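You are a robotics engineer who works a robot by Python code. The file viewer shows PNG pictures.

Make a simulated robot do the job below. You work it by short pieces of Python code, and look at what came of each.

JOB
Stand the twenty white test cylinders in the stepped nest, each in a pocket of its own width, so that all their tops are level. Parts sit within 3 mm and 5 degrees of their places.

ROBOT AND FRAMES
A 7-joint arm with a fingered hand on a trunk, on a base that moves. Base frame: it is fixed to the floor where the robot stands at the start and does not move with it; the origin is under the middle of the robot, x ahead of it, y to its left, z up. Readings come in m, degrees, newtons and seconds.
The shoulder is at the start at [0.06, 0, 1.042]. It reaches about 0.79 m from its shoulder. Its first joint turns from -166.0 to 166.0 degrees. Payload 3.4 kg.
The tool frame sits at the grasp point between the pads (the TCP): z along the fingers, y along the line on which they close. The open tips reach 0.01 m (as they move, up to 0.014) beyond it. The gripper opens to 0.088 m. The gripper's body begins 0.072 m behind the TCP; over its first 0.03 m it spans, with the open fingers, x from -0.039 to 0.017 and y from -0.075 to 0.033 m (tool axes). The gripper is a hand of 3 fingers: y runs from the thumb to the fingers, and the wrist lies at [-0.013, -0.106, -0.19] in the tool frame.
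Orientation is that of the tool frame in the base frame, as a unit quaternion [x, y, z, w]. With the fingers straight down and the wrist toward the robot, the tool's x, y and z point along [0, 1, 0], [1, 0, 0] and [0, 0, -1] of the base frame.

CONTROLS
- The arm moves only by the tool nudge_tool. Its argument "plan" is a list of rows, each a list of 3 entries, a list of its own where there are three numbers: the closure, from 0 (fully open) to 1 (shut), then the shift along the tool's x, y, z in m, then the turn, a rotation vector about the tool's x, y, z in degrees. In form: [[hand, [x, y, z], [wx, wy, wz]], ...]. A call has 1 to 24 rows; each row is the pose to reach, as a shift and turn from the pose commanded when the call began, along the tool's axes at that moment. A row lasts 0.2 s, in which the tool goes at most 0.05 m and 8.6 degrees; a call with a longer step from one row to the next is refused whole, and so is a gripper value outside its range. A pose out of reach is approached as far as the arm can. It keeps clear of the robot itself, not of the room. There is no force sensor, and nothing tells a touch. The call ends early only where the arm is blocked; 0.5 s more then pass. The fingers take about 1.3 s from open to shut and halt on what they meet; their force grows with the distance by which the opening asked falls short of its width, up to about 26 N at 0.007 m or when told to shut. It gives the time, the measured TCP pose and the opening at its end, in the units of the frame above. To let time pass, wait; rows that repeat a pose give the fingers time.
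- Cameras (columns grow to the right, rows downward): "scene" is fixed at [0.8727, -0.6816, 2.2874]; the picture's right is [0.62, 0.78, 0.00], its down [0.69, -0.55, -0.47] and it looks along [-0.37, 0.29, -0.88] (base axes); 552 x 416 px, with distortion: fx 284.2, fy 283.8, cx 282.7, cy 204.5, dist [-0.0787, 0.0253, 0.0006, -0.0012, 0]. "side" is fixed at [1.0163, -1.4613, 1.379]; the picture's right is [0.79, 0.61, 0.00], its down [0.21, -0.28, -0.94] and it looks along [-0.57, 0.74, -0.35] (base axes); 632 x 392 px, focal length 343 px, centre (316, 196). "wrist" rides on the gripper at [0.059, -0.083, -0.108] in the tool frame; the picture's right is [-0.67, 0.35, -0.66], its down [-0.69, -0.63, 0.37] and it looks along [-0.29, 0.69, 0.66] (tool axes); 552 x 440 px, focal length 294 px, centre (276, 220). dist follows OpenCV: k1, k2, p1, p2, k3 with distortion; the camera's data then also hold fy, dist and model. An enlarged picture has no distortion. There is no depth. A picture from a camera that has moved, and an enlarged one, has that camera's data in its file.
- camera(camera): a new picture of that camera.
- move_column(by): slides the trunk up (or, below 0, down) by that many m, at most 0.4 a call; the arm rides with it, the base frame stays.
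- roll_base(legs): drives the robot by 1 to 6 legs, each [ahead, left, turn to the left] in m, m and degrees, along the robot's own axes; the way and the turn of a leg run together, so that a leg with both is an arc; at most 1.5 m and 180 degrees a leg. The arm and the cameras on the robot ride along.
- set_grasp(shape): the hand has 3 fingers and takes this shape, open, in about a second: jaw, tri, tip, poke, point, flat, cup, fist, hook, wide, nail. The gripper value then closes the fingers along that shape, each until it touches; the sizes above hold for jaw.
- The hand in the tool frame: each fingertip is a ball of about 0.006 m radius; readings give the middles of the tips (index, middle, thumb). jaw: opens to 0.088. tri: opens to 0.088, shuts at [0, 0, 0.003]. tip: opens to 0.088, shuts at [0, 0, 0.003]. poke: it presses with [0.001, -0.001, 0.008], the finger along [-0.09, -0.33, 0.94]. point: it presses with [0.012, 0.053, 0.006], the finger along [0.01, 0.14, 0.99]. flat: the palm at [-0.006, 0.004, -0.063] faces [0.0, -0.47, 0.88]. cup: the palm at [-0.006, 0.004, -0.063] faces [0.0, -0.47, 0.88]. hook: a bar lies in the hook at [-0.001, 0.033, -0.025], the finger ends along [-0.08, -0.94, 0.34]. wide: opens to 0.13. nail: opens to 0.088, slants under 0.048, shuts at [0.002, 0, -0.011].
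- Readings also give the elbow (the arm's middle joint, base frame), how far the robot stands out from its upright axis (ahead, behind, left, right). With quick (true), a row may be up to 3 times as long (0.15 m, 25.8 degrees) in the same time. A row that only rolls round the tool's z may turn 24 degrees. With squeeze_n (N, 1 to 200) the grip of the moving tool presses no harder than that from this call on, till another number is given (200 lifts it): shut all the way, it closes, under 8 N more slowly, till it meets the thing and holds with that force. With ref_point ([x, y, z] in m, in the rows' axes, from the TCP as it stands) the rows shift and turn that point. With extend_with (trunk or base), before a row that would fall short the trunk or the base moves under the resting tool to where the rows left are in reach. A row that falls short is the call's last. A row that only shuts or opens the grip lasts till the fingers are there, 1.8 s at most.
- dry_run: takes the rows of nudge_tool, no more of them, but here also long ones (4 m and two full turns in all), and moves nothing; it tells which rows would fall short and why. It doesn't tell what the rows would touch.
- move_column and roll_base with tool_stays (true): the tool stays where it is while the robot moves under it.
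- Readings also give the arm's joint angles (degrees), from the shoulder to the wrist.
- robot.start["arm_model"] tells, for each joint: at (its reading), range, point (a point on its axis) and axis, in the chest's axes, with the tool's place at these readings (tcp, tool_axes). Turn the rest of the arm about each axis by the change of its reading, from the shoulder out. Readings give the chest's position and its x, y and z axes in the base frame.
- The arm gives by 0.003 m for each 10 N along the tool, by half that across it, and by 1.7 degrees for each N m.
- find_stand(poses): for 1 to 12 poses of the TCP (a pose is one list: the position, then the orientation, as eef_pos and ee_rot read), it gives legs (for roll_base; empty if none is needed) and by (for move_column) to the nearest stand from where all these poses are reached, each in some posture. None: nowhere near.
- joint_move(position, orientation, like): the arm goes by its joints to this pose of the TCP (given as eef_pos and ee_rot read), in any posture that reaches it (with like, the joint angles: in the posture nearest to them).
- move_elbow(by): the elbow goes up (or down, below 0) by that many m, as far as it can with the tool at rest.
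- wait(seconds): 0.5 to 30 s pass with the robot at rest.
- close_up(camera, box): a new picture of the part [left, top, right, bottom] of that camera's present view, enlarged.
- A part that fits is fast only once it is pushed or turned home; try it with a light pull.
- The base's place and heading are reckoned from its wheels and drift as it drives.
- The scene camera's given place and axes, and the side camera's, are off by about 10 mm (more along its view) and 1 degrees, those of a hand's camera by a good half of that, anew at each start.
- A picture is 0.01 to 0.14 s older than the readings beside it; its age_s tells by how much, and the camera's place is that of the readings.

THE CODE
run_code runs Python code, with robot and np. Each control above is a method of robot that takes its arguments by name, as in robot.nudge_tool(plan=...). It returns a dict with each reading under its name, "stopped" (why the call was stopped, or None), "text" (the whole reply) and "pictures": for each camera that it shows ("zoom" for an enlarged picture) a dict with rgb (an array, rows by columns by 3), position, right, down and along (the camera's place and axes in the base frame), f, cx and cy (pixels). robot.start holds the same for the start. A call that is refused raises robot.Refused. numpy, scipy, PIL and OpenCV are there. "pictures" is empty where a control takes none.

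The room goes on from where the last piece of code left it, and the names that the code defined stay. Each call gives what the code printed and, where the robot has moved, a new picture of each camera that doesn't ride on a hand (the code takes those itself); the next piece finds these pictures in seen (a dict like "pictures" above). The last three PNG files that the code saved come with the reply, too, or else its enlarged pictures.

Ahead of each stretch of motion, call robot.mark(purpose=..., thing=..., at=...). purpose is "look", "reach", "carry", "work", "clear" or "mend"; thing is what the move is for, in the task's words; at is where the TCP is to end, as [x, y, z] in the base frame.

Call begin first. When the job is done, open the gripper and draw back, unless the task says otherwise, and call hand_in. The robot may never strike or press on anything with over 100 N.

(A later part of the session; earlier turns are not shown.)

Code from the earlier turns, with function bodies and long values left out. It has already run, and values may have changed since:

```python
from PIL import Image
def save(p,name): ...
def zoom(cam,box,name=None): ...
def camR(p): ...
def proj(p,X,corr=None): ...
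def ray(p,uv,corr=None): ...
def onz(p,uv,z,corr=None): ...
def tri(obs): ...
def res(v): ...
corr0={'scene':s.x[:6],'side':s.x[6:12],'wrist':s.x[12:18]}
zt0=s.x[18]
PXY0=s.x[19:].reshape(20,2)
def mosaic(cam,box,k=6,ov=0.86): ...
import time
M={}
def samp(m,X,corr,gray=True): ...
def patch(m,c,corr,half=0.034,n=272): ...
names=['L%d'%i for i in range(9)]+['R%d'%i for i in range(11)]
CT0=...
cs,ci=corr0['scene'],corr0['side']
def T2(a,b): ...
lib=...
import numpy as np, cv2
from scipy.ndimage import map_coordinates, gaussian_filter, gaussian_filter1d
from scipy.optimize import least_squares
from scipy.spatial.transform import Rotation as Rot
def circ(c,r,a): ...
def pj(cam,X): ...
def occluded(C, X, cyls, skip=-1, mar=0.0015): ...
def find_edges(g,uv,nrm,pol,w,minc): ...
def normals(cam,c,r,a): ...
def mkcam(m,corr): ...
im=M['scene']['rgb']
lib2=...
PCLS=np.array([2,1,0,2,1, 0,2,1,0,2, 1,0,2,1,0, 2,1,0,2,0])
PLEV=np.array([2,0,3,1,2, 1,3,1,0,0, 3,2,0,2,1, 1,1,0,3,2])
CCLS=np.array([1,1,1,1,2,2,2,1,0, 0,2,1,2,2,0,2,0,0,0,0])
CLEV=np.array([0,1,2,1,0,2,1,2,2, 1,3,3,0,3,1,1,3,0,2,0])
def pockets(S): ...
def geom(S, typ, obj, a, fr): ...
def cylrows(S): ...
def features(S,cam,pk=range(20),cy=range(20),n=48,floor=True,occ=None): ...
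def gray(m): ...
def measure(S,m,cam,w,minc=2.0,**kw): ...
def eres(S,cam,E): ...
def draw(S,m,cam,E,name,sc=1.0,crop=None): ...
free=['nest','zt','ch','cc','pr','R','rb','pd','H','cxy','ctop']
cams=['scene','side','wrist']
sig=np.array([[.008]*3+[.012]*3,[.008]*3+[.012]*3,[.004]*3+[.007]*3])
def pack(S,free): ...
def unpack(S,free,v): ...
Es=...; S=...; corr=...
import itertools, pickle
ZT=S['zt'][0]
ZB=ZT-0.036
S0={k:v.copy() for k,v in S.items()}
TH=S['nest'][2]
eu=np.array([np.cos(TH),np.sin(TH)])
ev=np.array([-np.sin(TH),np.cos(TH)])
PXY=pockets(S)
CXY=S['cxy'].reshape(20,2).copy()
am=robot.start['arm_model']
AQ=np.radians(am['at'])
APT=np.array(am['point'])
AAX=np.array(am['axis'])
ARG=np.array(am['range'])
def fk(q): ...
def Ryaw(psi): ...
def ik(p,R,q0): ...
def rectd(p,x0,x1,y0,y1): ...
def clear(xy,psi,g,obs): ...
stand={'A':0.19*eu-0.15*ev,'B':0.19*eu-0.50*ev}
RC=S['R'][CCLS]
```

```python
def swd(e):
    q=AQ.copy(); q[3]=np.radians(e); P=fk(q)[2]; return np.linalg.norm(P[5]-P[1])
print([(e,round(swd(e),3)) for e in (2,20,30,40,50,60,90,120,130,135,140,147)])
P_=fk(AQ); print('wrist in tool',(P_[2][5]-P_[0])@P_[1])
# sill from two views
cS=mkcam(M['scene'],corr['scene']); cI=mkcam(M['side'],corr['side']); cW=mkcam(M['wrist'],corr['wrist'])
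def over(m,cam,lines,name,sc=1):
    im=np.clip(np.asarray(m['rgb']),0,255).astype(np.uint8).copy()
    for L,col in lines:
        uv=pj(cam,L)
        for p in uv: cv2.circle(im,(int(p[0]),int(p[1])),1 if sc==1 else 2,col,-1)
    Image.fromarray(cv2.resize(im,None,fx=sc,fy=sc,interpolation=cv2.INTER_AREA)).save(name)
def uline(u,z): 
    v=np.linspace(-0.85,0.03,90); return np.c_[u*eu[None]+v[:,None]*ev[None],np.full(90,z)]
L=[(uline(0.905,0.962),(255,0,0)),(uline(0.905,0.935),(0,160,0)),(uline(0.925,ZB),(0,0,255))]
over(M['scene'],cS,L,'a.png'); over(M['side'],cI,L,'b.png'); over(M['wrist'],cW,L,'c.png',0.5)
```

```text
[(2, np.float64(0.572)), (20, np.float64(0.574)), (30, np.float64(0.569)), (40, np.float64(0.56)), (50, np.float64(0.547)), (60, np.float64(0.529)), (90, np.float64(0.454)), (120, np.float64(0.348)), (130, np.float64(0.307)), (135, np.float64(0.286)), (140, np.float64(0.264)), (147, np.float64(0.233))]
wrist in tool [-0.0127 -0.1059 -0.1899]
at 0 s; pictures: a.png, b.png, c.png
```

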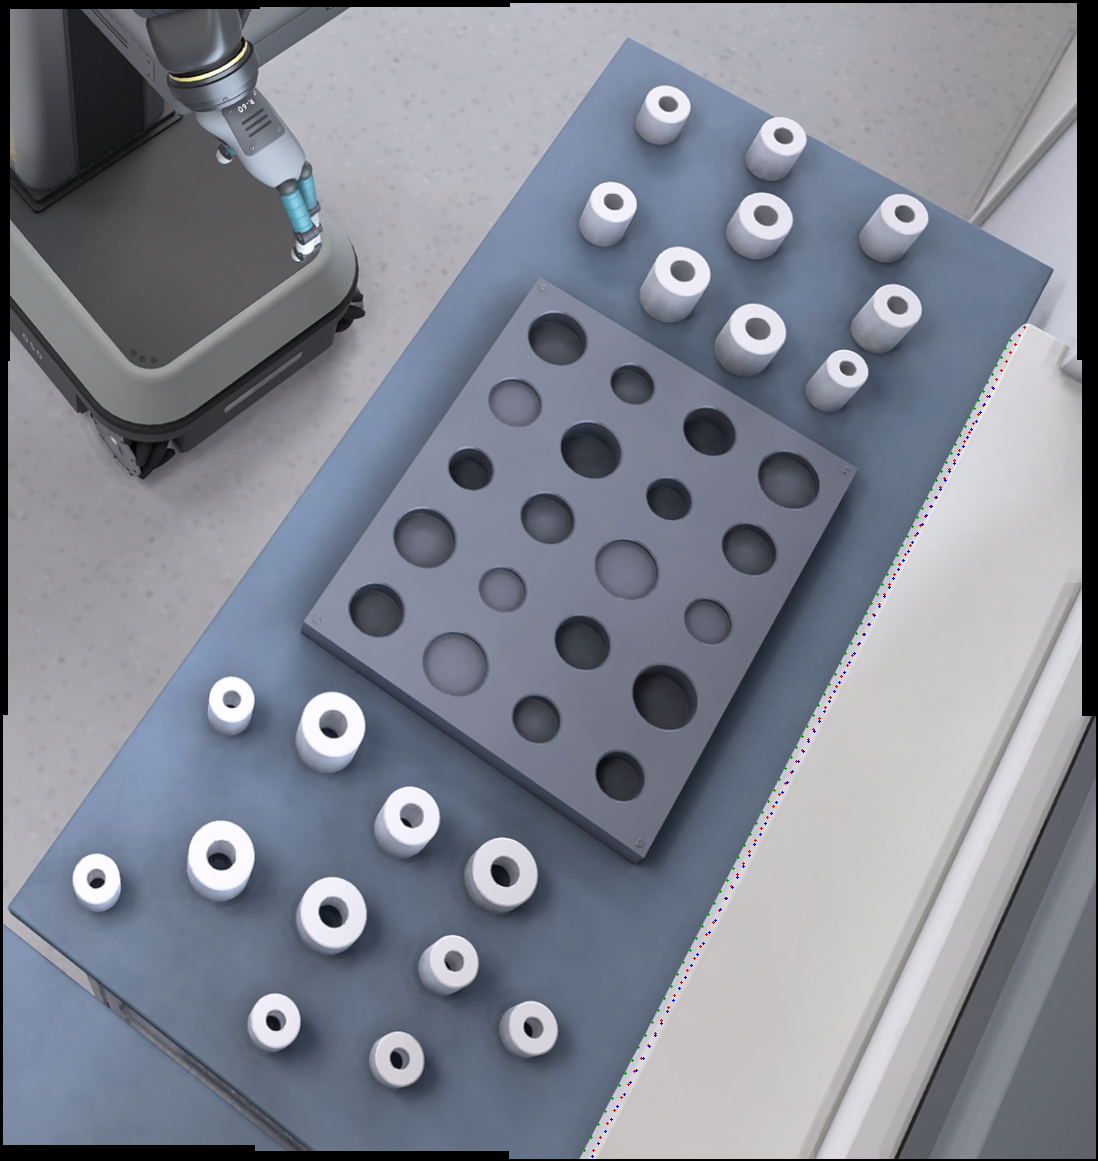

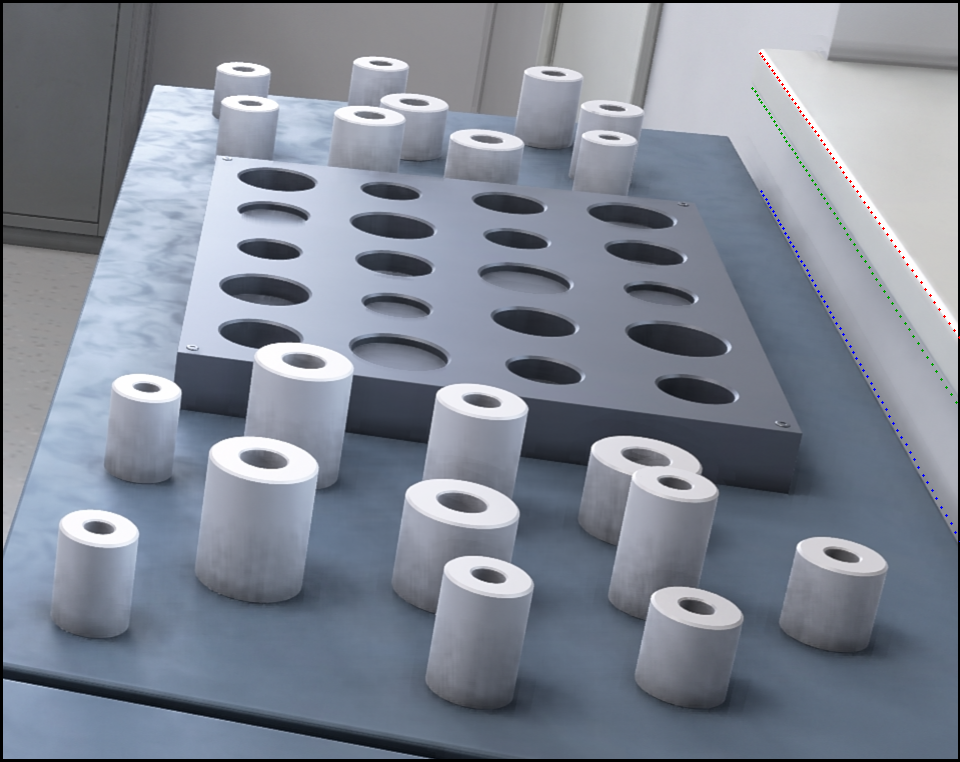

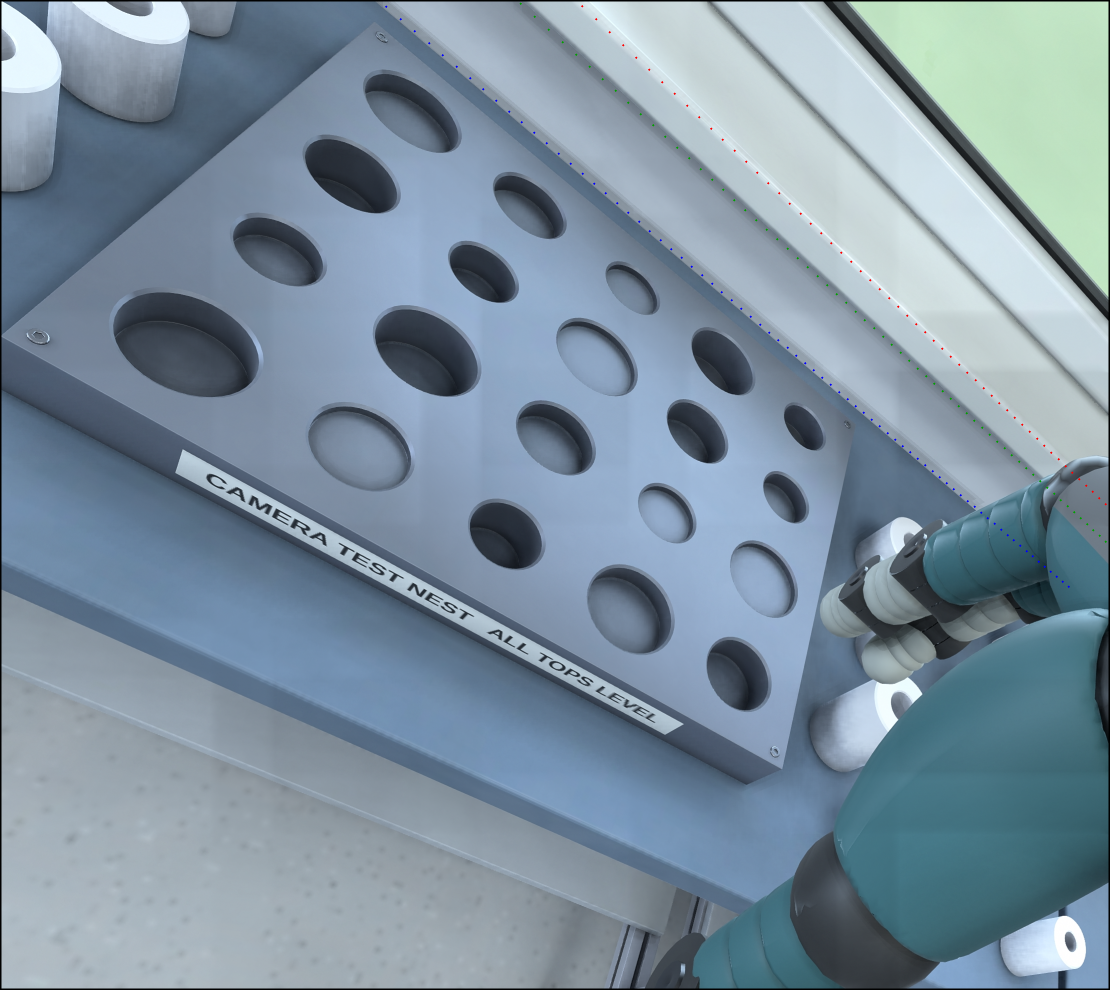

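```python
GD=0.012  # TCP below the cylinder's top
YG=np.radians(np.arange(-50,91,5.0))
NC=S0['nest'][:2]
def clear_all(xy,g,ob):   # clearance for every yaw and obstacle
    p=np.stack([(ob[:,:2]-xy)@Ryaw(y)[:2,:2] for y in YG]); p2=p.reshape(-1,2)
    d=np.minimum(rectd(p2,-.004,.004,-g/2-.011,-g/2-.007)-.007,rectd(p2,-.017,.013,g/2+.007,g/2+.015)-.007).reshape(len(YG),-1)-ob[:,2]
    return d
OBC=np.c_[CXY,RC]; OBP=np.c_[PXY,S0['R'][PCLS]]
CLc=np.array([clear_all(CXY[k],2*RC[k]+.016,OBC) for k in range(20)]); CLp=np.array([clear_all(PXY[i],2*OBP[i,2]+.012,OBP) for i in range(20)])
def foot(xy,y,g): return xy+np.array([[-.024,g/2+.022],[.02,g/2+.022],[-.011,-g/2-.018],[.011,-g/2-.018]])@Ryaw(y)[:2,:2].T
def static(xy,g,z):
    out=[]
    for y in YG:
        F=foot(xy,y,g); c=0.902-(F@eu).max()
        if z<ZT+0.012:
            uu=abs((F-NC)@eu)-0.158; vv=abs((F-NC)@ev)-0.196; c=min(c,np.maximum(uu,vv).min())
        out.append(c)
    return np.array(out)
STc=np.array([static(CXY[k],2*RC[k]+.016,S0['ctop'][k]-GD) for k in range(20)]); STp=np.array([static(PXY[i],2*OBP[i,2]+.012,0.92) for i in range(20)])
WO=np.array([Ryaw(y)[:2,:2]@[-0.0127,-0.1059] for y in YG])
def reachcost(xy,sh,z):
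    h=np.linalg.norm(xy+WO-sh,axis=1); lo=np.hypot(h,z+0.19-1.042); hi=np.hypot(h,0.99+0.19-1.042)
    d=xy-sh; rad=np.arctan2(d[1],d[0])
    return (np.maximum(0.28-lo,0)/0.01)**2+(np.maximum(hi-0.55,0)/0.006)**2+((YG-rad)/np.radians(30))**2*0.5
DY=np.abs(YG[:,None]-YG[None])/np.radians(40)*0.5
def evalplan(order,asg,shs,full=False):
    left=np.ones(20,bool); placed=np.zeros(20,bool); tot=0; V=None; back=[]; prev=None; info=[]
    for n,k in enumerate(order):
        g=0 if n<9 else 1; left[k]=False; i=asg[k]
        c1=np.minimum(CLc[k][:,left].min(1) if left.any() else 1,STc[k]); c2=np.minimum(CLp[i][:,placed].min(1) if placed.any() else 1,STp[i]); placed[i]=True
        for c,rc,xy in ((c1,shs[g][0][k],CXY[k]),(c2,shs[g][1][i],PXY[i])):
            cost=(np.maximum(0.014-c,0)/0.004)**2+rc
            if V is None: V=cost; back.append(None)
            else:
                T=V[None,:]+DY; b=T.argmin(1); V=T.min(1)+cost; back.append(b); tot+=np.linalg.norm(xy-prev)*2
            prev=xy; info.append(c)
    if not full: return tot+V.min()
    j=V.argmin(); js=[]
    for b in back[::-1]:
        js.append(j)
        if b is not None: j=b[j]
    js=js[::-1]; return [(YG[j],c[j]) for j,c in zip(js,info)]
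def mkshs(st): return [(np.array([reachcost(CXY[k],(u+.06)*eu+v*ev,S0['ctop'][k]-GD) for k in range(20)]),np.array([reachcost(PXY[i],(u+.06)*eu+v*ev,0.916) for i in range(20)])) for u,v in st]
rng=np.random.default_rng(0)
asg={}; used=set()
for k in range(20):
    i=[i for i in range(20) if i not in used and PCLS[i]==CCLS[k] and PLEV[i]==CLEV[k]][0]; asg[k]=i; used.add(i)
pairs=[(a,b) for a in range(20) for b in range(a) if CCLS[a]==CCLS[b] and CLEV[a]==CLEV[b]]
best=None; t0=time.time()
for rep in range(2):
    order=list(range(20)); A=dict(asg); st=np.array([[.17,-.15],[.18,-.50]]); shs=mkshs(st); c=evalplan(order,A,shs)
    N=14000
    for it in range(N):
        T=1.5*(0.02/1.5)**(it/N); o2=list(order); A2=A; st2=st; sh2=shs; r=rng.random()
        if r<0.75:
            lo,hi=(0,9) if rng.random()<.45 else (9,20); a,b=rng.integers(lo,hi,2); x=o2.pop(a); o2.insert(b,x)
        elif r<0.93:
            a,b=pairs[rng.integers(len(pairs))]; A2=dict(A); A2[a],A2[b]=A[b],A[a]
        else:
            st2=st.copy(); st2[rng.integers(2)]+=rng.normal(0,[.008,.02]); st2[:,0]=np.minimum(st2[:,0],0.2); st2[:,1]=np.maximum(st2[:,1],-0.53); sh2=mkshs(st2)
        c2=evalplan(o2,A2,sh2)
        if c2<c or rng.random()<np.exp((c-c2)/T): order,A,st,shs,c=o2,A2,st2,sh2,c2
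        if best is None or c<best[0]: best=(c,list(order),dict(A),st.copy())
    print(c,time.time()-t0)
c,ORDER,ASG,ST=best; print(c,ST); PL=evalplan(ORDER,ASG,mkshs(ST),True)
for n,k in enumerate(ORDER):
    sh=(ST[int(n>=9)][0]+.06)*eu+ST[int(n>=9)][1]*ev
    wd=lambda xy,y: np.linalg.norm(xy+Ryaw(y)[:2,:2]@[-0.0127,-0.1059]-sh)
    print(n,names[k],'W%d L%d'%(CCLS[k],CLEV[k]),'->',ASG[k],'yaw %.0f cl %.0f wd %.3f'%(np.degrees(PL[2*n][0]),PL[2*n][1]*1000,wd(CXY[k],PL[2*n][0])),'| yaw %.0f cl %.0f wd %.3f'%(np.degrees(PL[2*n+1][0]),PL[2*n+1][1]*1000,wd(PXY[ASG[k]],PL[2*n+1][0])))
```

```text
44.16842733126656 33.484783411026
43.62053981333884 77.41329288482666
43.57002438630596 [[ 0.1299 -0.1188]
 [ 0.1675 -0.53  ]]
0 L0 W1 L0 -> 1 yaw 35 cl 36 wd 0.312 | yaw 5 cl 269 wd 0.311
1 L3 W1 L1 -> 7 yaw 5 cl 14 wd 0.276 | yaw 5 cl 47 wd 0.413
2 L4 W2 L0 -> 12 yaw 10 cl 48 wd 0.413 | yaw -15 cl 14 wd 0.476
3 L8 W0 L2 -> 11 yaw 5 cl 13 wd 0.511 | yaw 5 cl 28 wd 0.455
4 L6 W2 L1 -> 15 yaw 40 cl 13 wd 0.441 | yaw 25 cl 37 wd 0.524
5 L2 W1 L2 -> 13 yaw 25 cl 52 wd 0.526 | yaw 10 cl 44 wd 0.523
6 L5 W2 L2 -> 0 yaw 15 cl 44 wd 0.348 | yaw 15 cl 41 wd 0.293
7 L1 W1 L1 -> 16 yaw 20 cl 121 wd 0.423 | yaw 15 cl 12 wd 0.533
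8 L7 W1 L2 -> 4 yaw 15 cl 37 wd 0.533 | yaw -15 cl 111 wd 0.433
9 R4 W2 L3 -> 18 yaw -15 cl 22 wd 0.300 | yaw -15 cl 14 wd 0.513
10 R3 W2 L0 -> 9 yaw -15 cl 23 wd 0.446 | yaw -15 cl 14 wd 0.345
11 R5 W0 L1 -> 14 yaw -15 cl 99 wd 0.287 | yaw -10 cl 12 wd 0.413
12 R9 W0 L2 -> 19 yaw -10 cl 35 wd 0.420 | yaw 15 cl 16 wd 0.477
13 R8 W0 L0 -> 17 yaw 15 cl 11 wd 0.533 | yaw 45 cl 13 wd 0.514
14 R6 W2 L1 -> 3 yaw 15 cl 18 wd 0.389 | yaw 15 cl 34 wd 0.273
15 R10 W0 L0 -> 8 yaw 15 cl 48 wd 0.498 | yaw 65 cl 13 wd 0.371
16 R7 W0 L3 -> 2 yaw 25 cl 54 wd 0.474 | yaw 65 cl 13 wd 0.315
17 R1 W2 L3 -> 6 yaw 35 cl 13 wd 0.298 | yaw 65 cl 16 wd 0.415
18 R0 W0 L1 -> 5 yaw 55 cl 43 wd 0.276 | yaw 55 cl 18 wd 0.450
19 R2 W1 L3 -> 10 yaw 30 cl 156 wd 0.381 | yaw 70 cl 13 wd 0.523
at 0 s; pictures: none, as the robot has not moved
```

```python
def toolpose(r): return np.array(r['eef_pos'],float), Rot.from_quat(r['ee_rot']).as_matrix()
r0=robot.start; p0,R0=toolpose(r0); w0=r0['pictures']['wrist']
print('cam in tool (given)',(np.array(w0['position'])-p0)@R0); print(camR(w0)@R0)
print('cam in tool (fit)',(cW['C']-p0)@R0); print(cW['R']@R0)
tips=np.array(r0['fingertips']); 
def ballover(z,cam,Xs,name,r=0.006,sc=2):
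    im=cv2.resize(np.asarray(z['rgb']).astype(np.uint8),None,fx=sc,fy=sc,interpolation=cv2.INTER_CUBIC)
    for X in Xs:
        d=X-cam['C']; d/=np.linalg.norm(d); a=np.cross(d,[0,0,1.]); a/=np.linalg.norm(a); b=np.cross(d,a); t=np.linspace(0,6.283,40)
        for p in pj(cam,np.vstack([X+r*(np.cos(t)[:,None]*a+np.sin(t)[:,None]*b),X])): cv2.circle(im,(int(p[0]*sc),int(p[1]*sc)),1,(255,0,0),-1)
    if name: Image.fromarray(im).save(name)
    return im
zf=zoom('wrist',[255,165,347,238]); zth=zoom('wrist',[170,315,262,388]); zs=zoom('side',[330,75,435,140]); zc=zoom('scene',[260,160,352,229])
Xs=p0+tips@R0.T
Image.fromarray(np.hstack([ballover(z,mkcam(z,corr['wrist']),Xs,None,sc=1) for z in (zf,zth)])).save('a.png')
ballover(zs,mkcam(zs,corr['side']),Xs,'b.png'); ballover(zc,mkcam(zc,corr['scene']),Xs,'c.png')
```

```text
cam in tool (given) [ 0.0583 -0.0844 -0.1098]
[[-0.6695  0.348  -0.6563]
 [-0.6856 -0.6297  0.3654]
 [-0.286   0.6946  0.6601]]
cam in tool (fit) [ 0.0576 -0.0876 -0.1137]
[[-0.6688  0.3549 -0.6532]
 [-0.6846 -0.6365  0.3551]
 [-0.2897  0.6847  0.6687]]
at 0 s; pictures: a.png, b.png, c.png
```

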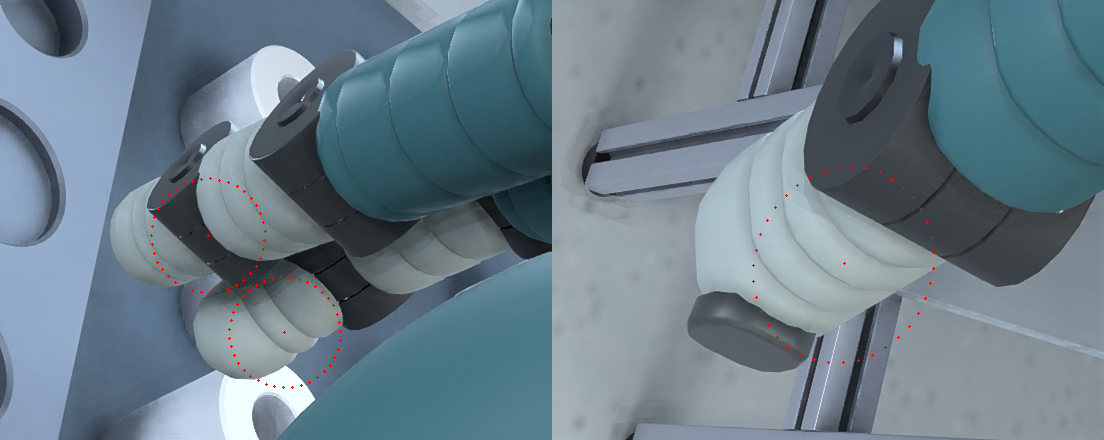

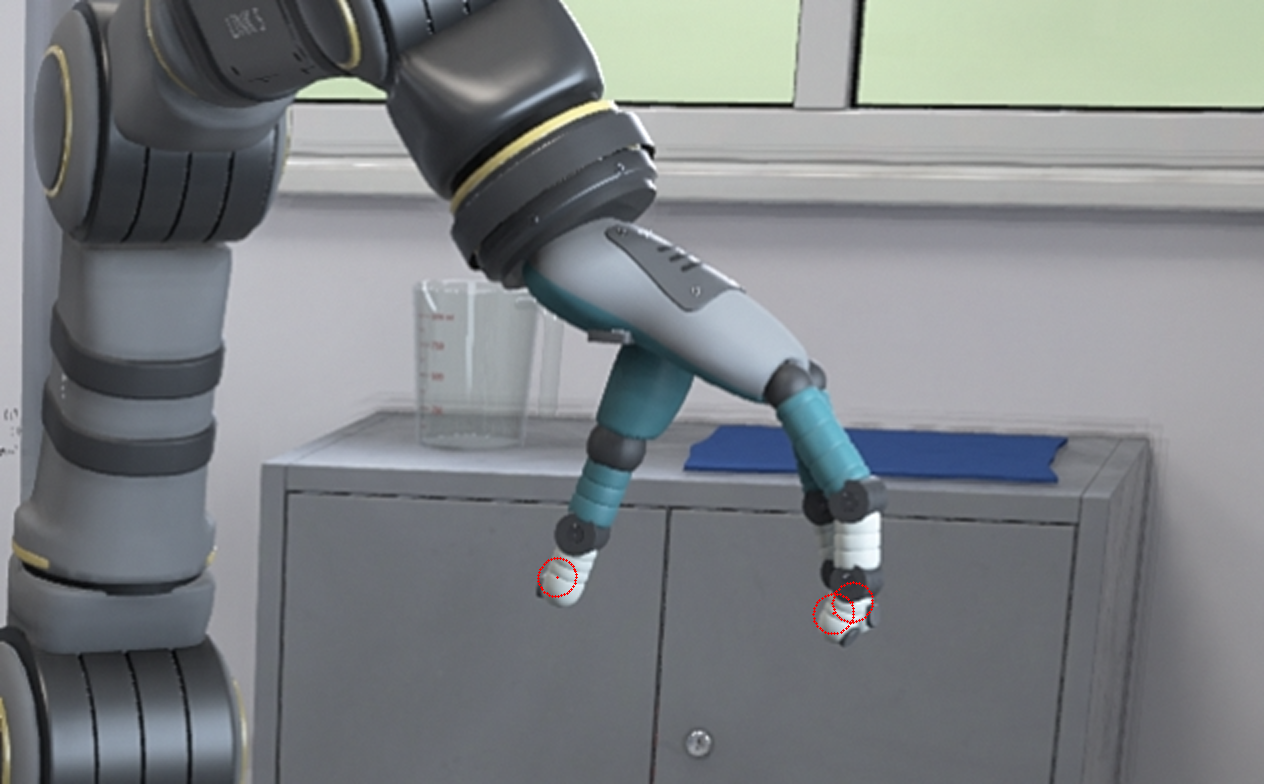

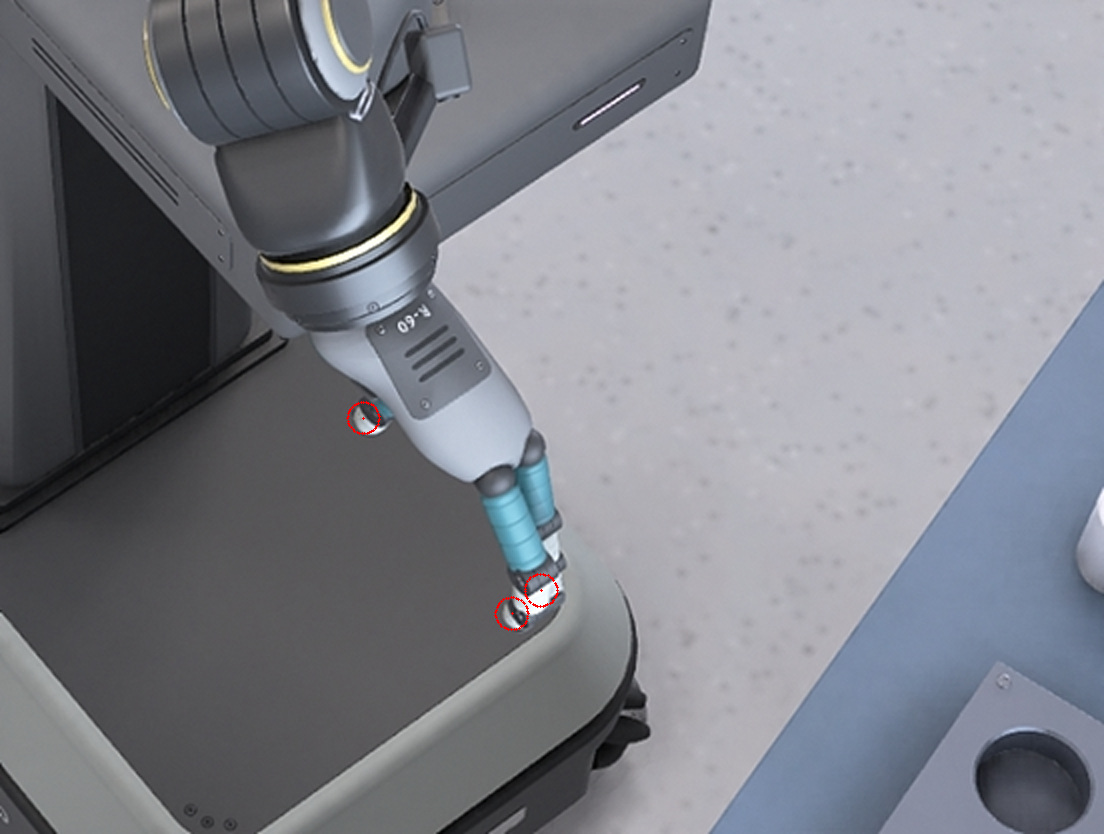

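```python
obs=[(zf,'wrist',0,(166,233),3),(zf,'wrist',1,(250,324),3),(zth,'wrist',2,(790-552,250),8),(zs,'side',2,(563/2,587/2),1),(zs,'side',1,(838/2,623/2),1.2),(zc,'scene',2,(370/2,421/2),1),(zc,'scene',1,(517/2,615/2),1)]
s=least_squares(lambda d: np.concatenate([(pj(mkcam(z,corr[c]),Xs[i]+d)-uv)/sg for z,c,i,uv,sg in obs]),np.zeros(3),x_scale=1e-3)
print(s.x,s.fun); d0=s.x
HE_t=(cW['C']-p0-d0)@R0; HE_R=cW['R']@R0   # camera in the tool frame
print(HE_t)
Image.fromarray(np.hstack([ballover(z,mkcam(z,corr['wrist']),Xs+d0,None,sc=1) for z in (zf,zth)])).save('a.png')
ballover(zs,mkcam(zs,corr['side']),Xs+d0,'b.png')
GIV_t=(np.array(w0['position'])-p0)@R0; GIV_R=camR(w0)@R0
tgt=ST[0][0]*eu+ST[0][1]*ev; th=TH
c_,s_=np.cos(th/2),np.sin(th/2); leg=np.array([[c_,s_],[-s_,c_]])@tgt/np.sinc(th/2/np.pi); print(tgt,leg,np.degrees(th))
pickle.dump(dict(S0=S0,corr=corr,ORDER=ORDER,ASG=ASG,PL=PL,ST=ST,HE_t=HE_t,HE_R=HE_R),open('state.pkl','wb'))
```

```text
[ 0.0002  0.0027 -0.0035] [ 1.2469 -0.9227 -1.0395  0.7816  0.1381 -1.1143 -0.8434  0.3566 -0.3337  0.5896 -0.5056 -0.6967  0.0676 -0.1808]
[ 0.055  -0.0878 -0.1173]
[ 0.1576 -0.0783] [ 0.1456 -0.0998] 16.030200092779292
at 0 s; pictures: a.png, b.png
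```

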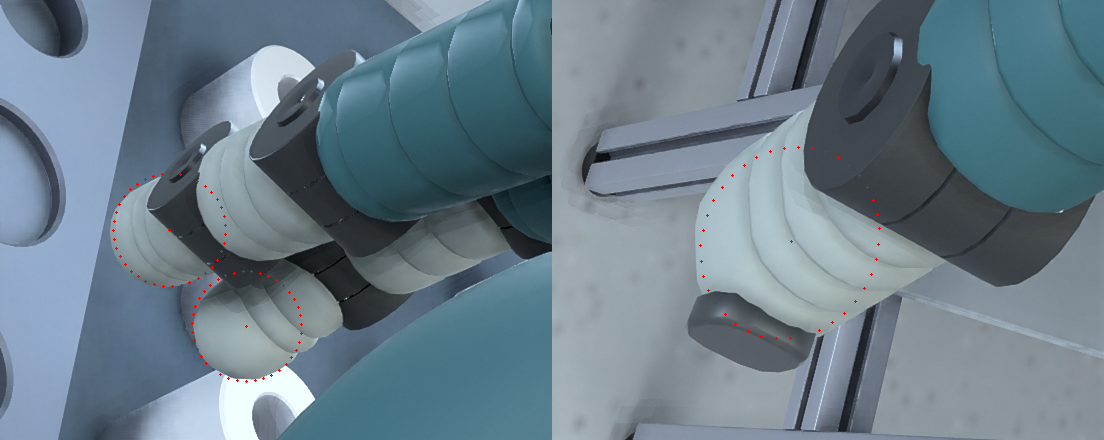

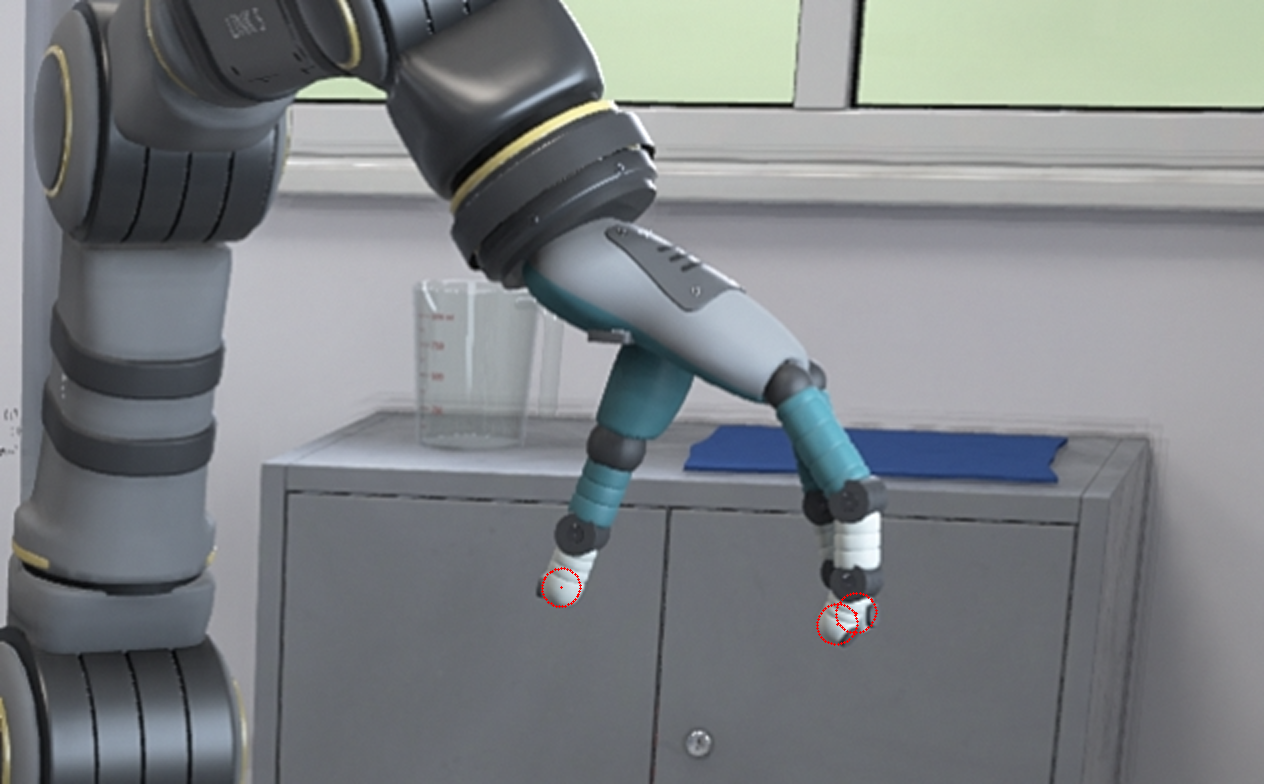

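```python
hp=np.r_[tgt+np.array([[np.cos(th),-np.sin(th)],[np.sin(th),np.cos(th)]])@p0[:2],p0[2]]
robot.mark(purpose='reach',thing='white test cylinders left of the nest',at=[float(x) for x in hp])
r=robot.roll_base(legs=[[0.1456,-0.0998,16.03]])
print(r['text']); print(r['pictures'].keys()); rA=r
```

```text
clock: 1.6
eef_pos: [0.649, -0.1773, 1.1681]
ee_rot: [0.598, 0.801, 0.0, 0.002]
finger_gap: 0.0879
shape: jaw
fingertips: [[0.0048, 0.0492, 0.0014], [-0.0095, 0.0494, 0.003], [-0.0001, -0.05, 0.0015]]
joint angles: [37.3, 7.1, -5.3, 78.0, 26.6, 68.1, -46.5]
elbow: [0.2783, -0.0852, 1.2969]
trunk travel left (down, up): [-0.515, 0.075]
robot x, y, heading: [0.1631, -0.0745, 16.6]
stands out: [0.505, 0.263, 0.277, 0.298]
chest position: [0.1565, -0.0771, 1.0422]
chest axes: [[0.9586, 0.2846, 0.0011], [-0.2846, 0.9586, -0.0005], [-0.0012, 0.0002, 1.0]]
dict_keys([])
at 2 s; pictures: scene, side
```

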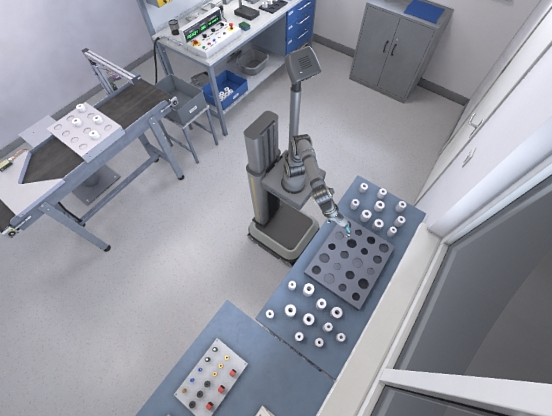

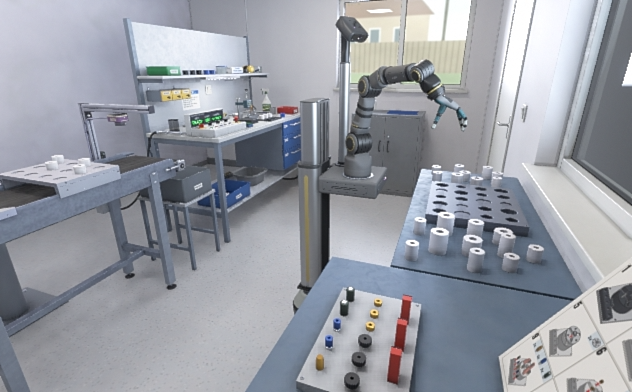

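```python
lib3=r'''
def handmask(m,tips):
    cam=dict(C=HE_t,R=HE_R,f=m['f'],cx=m['cx'],cy=m['cy']); H,W=m['rgb'].shape[:2]; mk=np.zeros((H,W),np.uint8)
    tips=np.array(tips,float)
    ch=[([tips[0],tips[0]+[.003,.004,-.014],[.012,.5*tips[0][1]+.027,-.034],[.012,.028,-.07]],[.0075,.0095,.0105,.011]),
        ([tips[1],tips[1]+[-.002,.004,-.014],[-.014,.5*tips[1][1]+.027,-.037],[-.012,.028,-.075]],[.0075,.0095,.0105,.011]),
        ([tips[2],tips[2]+[0,.001,-.015],[0,.6*tips[2][1]-.004,-.042],[0,-.02,-.075]],[.009,.0105,.012,.018])]
    for pts,rs in ch:
        for a,b,ra,rb in zip(pts[:-1],pts[1:],rs[:-1],rs[1:]):
            for t in np.linspace(0,1,10):
                X=np.array(a)*(1-t)+np.array(b)*t; q=(X-cam['C'])@cam['R'][2]; p=pj(cam,X)
                cv2.circle(mk,(int(p[0]),int(p[1])),int((ra*(1-t)+rb*t)*m['f']/q),1,-1)
    poly=(np.array([(350,148),(400,155),(552,205),(552,440),(448,440),(445,385),(375,295),(345,200)],float)-[276,220])/293.5*m['f']+[m['cx'],m['cy']]
    cv2.fillPoly(mk,[poly.astype(np.int32)],1)
    return mk>0
def rob(x): return np.sign(x)*np.sqrt(np.log1p(x*x))
def movecam(cam,v):
    c=dict(cam); c['C']=cam['C']+v[:3]; c['R']=cam['R']@Rot.from_rotvec(v[3:6]).as_matrix().T; return c
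def pnp(S,m,cam,ws=(7,4,2.5,1.5),sg=(0.004,0.01),**kw):
    cam0=cam; v=np.zeros(6)
    for w in ws:
        E=measure(S,m,cam,w,3.0,**kw); X=geom(S,E['typ'],E['obj'],E['a'],E['fr']); sc=max(0.25,w/5)
        def f(v): return np.r_[0.4*rob(((pj(movecam(cam0,v),X)-E['uv'])*E['n']).sum(1)/sc),v[:3]/sg[0],v[3:]/sg[1]]
        s=least_squares(f,v,x_scale=1e-3,max_nfev=30); v=s.x; cam=movecam(cam0,v)
    r=eres(S,cam,E); cov=np.linalg.inv(s.jac.T@s.jac)
    return cam,E,dict(n=len(r),med=round(float(np.median(abs(r))),3),inl=round(float((abs(r)<0.6).mean()),2),sd=np.sqrt(np.diag(cov))[:3].round(5)*1000)
def cam_from_tool(p,R,m): return dict(C=p+R@HE_t,R=HE_R@R.T,f=m['f'],cx=m['cx'],cy=m['cy'])
def tool_from_cam(cam):
    R=cam['R'].T@HE_R; return cam['C']-R@HE_t,R
def yawof(R): return np.arctan2(R[1,1],R[0,1])
def tiltof(R): return np.degrees(Rot.from_matrix(R@Ryaw(yawof(R)).T).as_rotvec()[:2])
def Rz(a): return Rot.from_rotvec([0,0,a]).as_matrix()
'''
open('lib3.py','w').write(lib3); exec(lib3)
r=robot.camera(camera='wrist'); m=dict(r['pictures']['wrist']); print(r['text'])
m['mask']=handmask(m,rA['fingertips'])
pm,Rm=toolpose(rA)
cam,E,q=pnp(S,m,cam_from_tool(pm+d0,Rm,m),ws=(10,7,4,2.5,1.5),sg=(.01,.02)); print(q)
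pw,Rw=tool_from_cam(cam); print(pw,pm,pw-pm,np.degrees(yawof(Rw)),np.degrees(yawof(Rm)),tiltof(Rw),tiltof(Rm))
print('from picture pose',np.array(m['position'])-camR(m).T@GIV_R@GIV_t)
mm=dict(m); mm['rgb']=np.where(m['mask'][...,None],m['rgb']*0.6,m['rgb']); draw(S,mm,cam,E,'a.png',2)
```

```text
taken
{'n': 1691, 'med': 0.18, 'inl': 0.94, 'sd': array([0.39, 0.24, 0.29])}
[ 0.6486 -0.179   1.1637] [ 0.649  -0.1773  1.1681] [-0.0004 -0.0017 -0.0044] 16.278760624794632 16.51262651765467 [ 0.0068 -0.0871] [-0.1372 -0.1837]
from picture pose [ 0.6492 -0.1766  1.1662]
at 2 s; pictures: a.png
```

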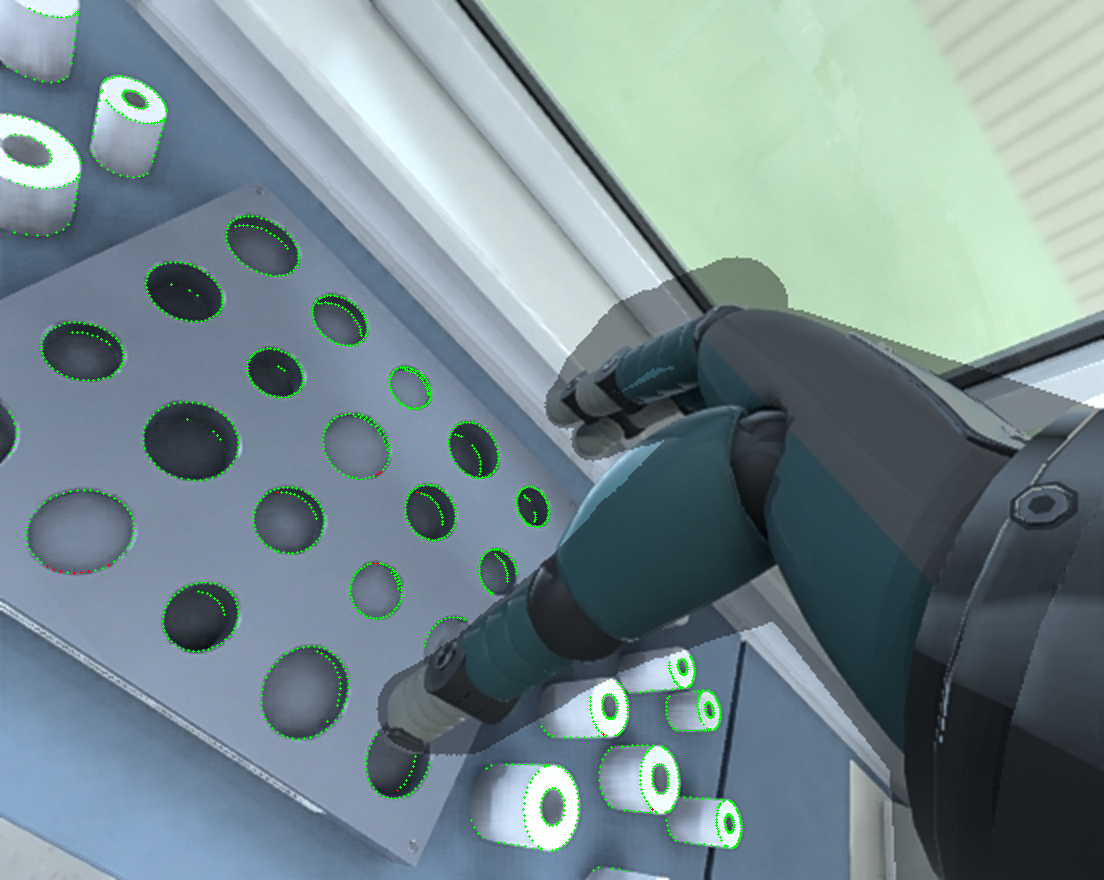

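```python
lib4=r'''
def rounded(pts,rad):
    pts=[np.array(p,float) for p in pts]; out=[pts[0]]
    if np.isscalar(rad): rad=[rad]*(len(pts)-2)
    for j in range(1,len(pts)-1):
        a,b,c=pts[j-1],pts[j],pts[j+1]; la,lc=np.linalg.norm(a-b),np.linalg.norm(c-b)
        r1,r2=(rad[j-1],rad[j-1]) if np.isscalar(rad[j-1]) else rad[j-1]
        A=b+(a-b)/la*min(r1,la*(1 if j==1 else .5)); Cc=b+(c-b)/lc*min(r2,lc*(1 if j==len(pts)-2 else .5))
        for t in np.linspace(0,1,25): out.append((1-t)**2*A+2*t*(1-t)*b+t*t*Cc)
    out.append(pts[-1]); P=np.array(out); s=np.r_[0,np.cumsum(np.linalg.norm(np.diff(P,axis=0),axis=1))]
    k=np.r_[True,np.diff(s)>1e-9]; P,s=P[k],s[k]; u=np.linspace(0,s[-1],400)
    return np.stack([np.interp(u,s,P[:,i]) for i in range(3)],1),u
def timed(P,s,vmax=0.21,a0=0.35,a1=0.22,slow0=None,slow1=None,nmin=1):
    L=s[-1]; v=np.minimum(vmax,np.minimum(np.sqrt(2*a0*s+0.015**2),np.sqrt(2*a1*(L-s)+0.012**2)))
    if slow0: v=np.minimum(v,np.sqrt(slow0[1]**2+2*a0*np.maximum(s-slow0[0],0)))
    if slow1: v=np.minimum(v,np.sqrt(slow1[1]**2+2*a1*np.maximum(L-s-slow1[0],0)))
    t=np.r_[0,np.cumsum(np.diff(s)/(0.5*(v[1:]+v[:-1])))]; n=max(nmin,int(np.ceil(t[-1]/0.2)))
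    ss=np.interp(np.arange(1,n+1)/n*t[-1],t,s)
    return np.stack([np.interp(ss,s,P[:,i]) for i in range(3)],1)
def hfrac(p0,P):
    h=np.cumsum(np.linalg.norm(np.diff(np.vstack([p0,P])[:,:2],axis=0),axis=1)); return h/h[-1] if h[-1]>1e-9 else np.linspace(0,1,len(P)+1)[1:]
def clos(g): return float(np.clip(1-g/0.088,0,1))
def mkrows(P,Rs,cl):
    p,R=CMD['p'],CMD['R']
    return [[round(float(c),4),[round(float(x),5) for x in (q-p)@R],[round(float(x),3) for x in np.degrees(Rot.from_matrix(R.T@Q).as_rotvec())]] for q,Q,c in zip(P,Rs,cl)]
def run(P,Rs,cl,**kw):
    global LAST
    r=robot.nudge_tool(plan=mkrows(P,Rs,cl),**kw); LAST=r
    CMD.update(p=np.array(P[-1]),R=Rs[-1],c=cl[-1])
    LOG.append((CMD['p'].copy(),CMD['R'].copy(),{k:v for k,v in r.items() if k!='pictures'}))
    if r['stopped']: raise RuntimeError('stopped: '+r['text'])
    return r
def brief(r): print('t',r['clock'],'eef',r['eef_pos'],'gap',r['finger_gap'],'q',r['joint angles'],'chest z',r['chest position'][2],'tips',r['fingertips'])
def mark(purpose,thing,p): robot.mark(purpose=purpose,thing=thing,at=[round(float(x),4) for x in np.asarray(p)-W2B])
def label(k): return 'white test cylinder, %d mm wide and %d mm tall'%(round(2000*S['R'][CCLS[k]]),round(1000*S['H'][CLEV[k]]))
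'''
open('lib4.py','w').write(lib4); exec(lib4)
CMD=dict(p=pw.copy(),R=Ryaw(yawof(Rw)),c=0.0); LOG=[]; W2B=np.array([-0.0005,-0.002,-0.0035])
GX=np.array([-0.0015,0.0003,0])   # cylinder axis in the tool frame
def graspp(k,psi): return np.r_[S['cxy'].reshape(20,2)[k],S['ctop'][k]-GD]-Ryaw(psi)@GX
n=0; k=ORDER[0]; psi=PL[0][0]; g=graspp(k,psi); hov=g+[0,0,0.04]
P=timed(*rounded([CMD['p'],g+[0,0,0.12],hov],[(0.16,0.07)]))
fr=hfrac(CMD['p'],P); y0=yawof(CMD['R']); Rs=[Ryaw(y0+(psi-y0)*f) for f in fr]; cl=[clos(2*RC[k]+0.018)*min(1,f*1.3) for f in fr]
print(len(P)); d=robot.dry_run(plan=mkrows(P,Rs,cl)); print(d['text'])
```

```text
17
every row is in reach
fingertips at the last pose, as now bent (base frame): [[0.532, 0.281, 0.928], [0.541, 0.27, 0.927], [0.454, 0.219, 0.929]]
at 2 s; pictures: scene, side
```

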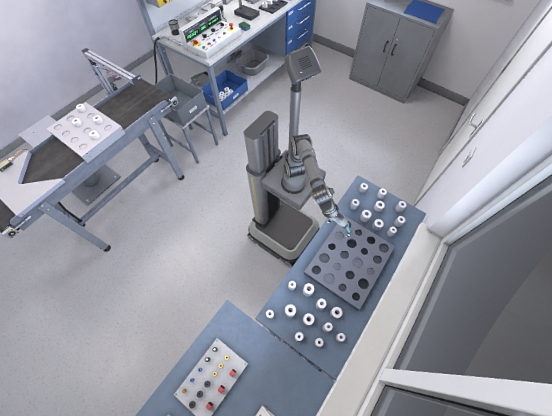

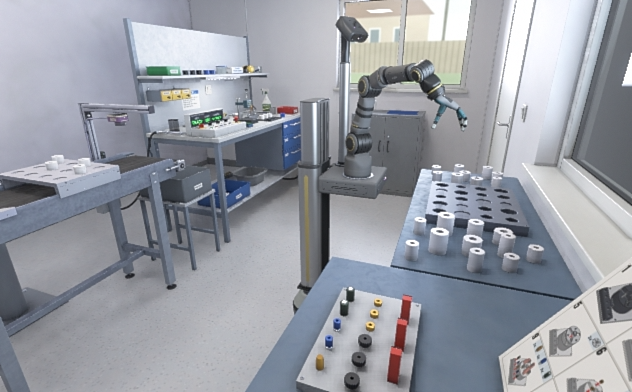

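```python
mark('reach',label(k),g)
r=run(P,Rs,cl); brief(r); print(r['pictures'].keys())
def look(tips=None):
    m=dict(robot.camera(camera='wrist')['pictures']['wrist']); m['mask']=handmask(m,LAST['fingertips']); return m
def show(m,cam,E,name,sc=2):
    mm=dict(m); mm['rgb']=np.where(m['mask'][...,None],m['rgb']*0.8,m['rgb']); draw(S,mm,cam,E,name,sc)
m=look(); cam,E,q=pnp(S,m,cam_from_tool(CMD['p'],CMD['R'],m),ws=(10,7,4,2.5,1.5)); print(q)
pw,Rw=tool_from_cam(cam); pm,Rm=toolpose(r); print('W-cmd',pw-CMD['p'],'W-read',pw-pm,np.degrees([yawof(Rw),yawof(Rm),yawof(CMD['R'])]),tiltof(Rw),tiltof(Rm))
show(m,cam,E,'a.png')
zs=zoom('side',[395,125,500,190]); ballover(zs,mkcam(zs,corr['side']),pw+np.array(r['fingertips'])@Rw.T,'b.png')
```

```text
t 6.3 eef [0.4954, 0.25, 0.9304] gap 0.06 q [25.3, 8.6, 60.7, 126.7, -53.3, 19.9, 60.3] chest z 1.0419 tips [[0.0056, 0.0358, 0.0028], [-0.0091, 0.0364, 0.0032], [-0.0001, -0.0373, 0.0023]]
dict_keys([])
{'n': 140, 'med': 0.108, 'inl': 0.99, 'sd': array([0.42, 0.69, 0.51])}
W-cmd [ 0.0044  0.0007 -0.    ] W-read [ 0.0043 -0.0013 -0.004 ] [34.9936 35.0753 35.    ] [-0.0696 -0.0901] [-0.3092 -0.0977]
at 6 s; pictures: scene, side, a.png, b.png
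```

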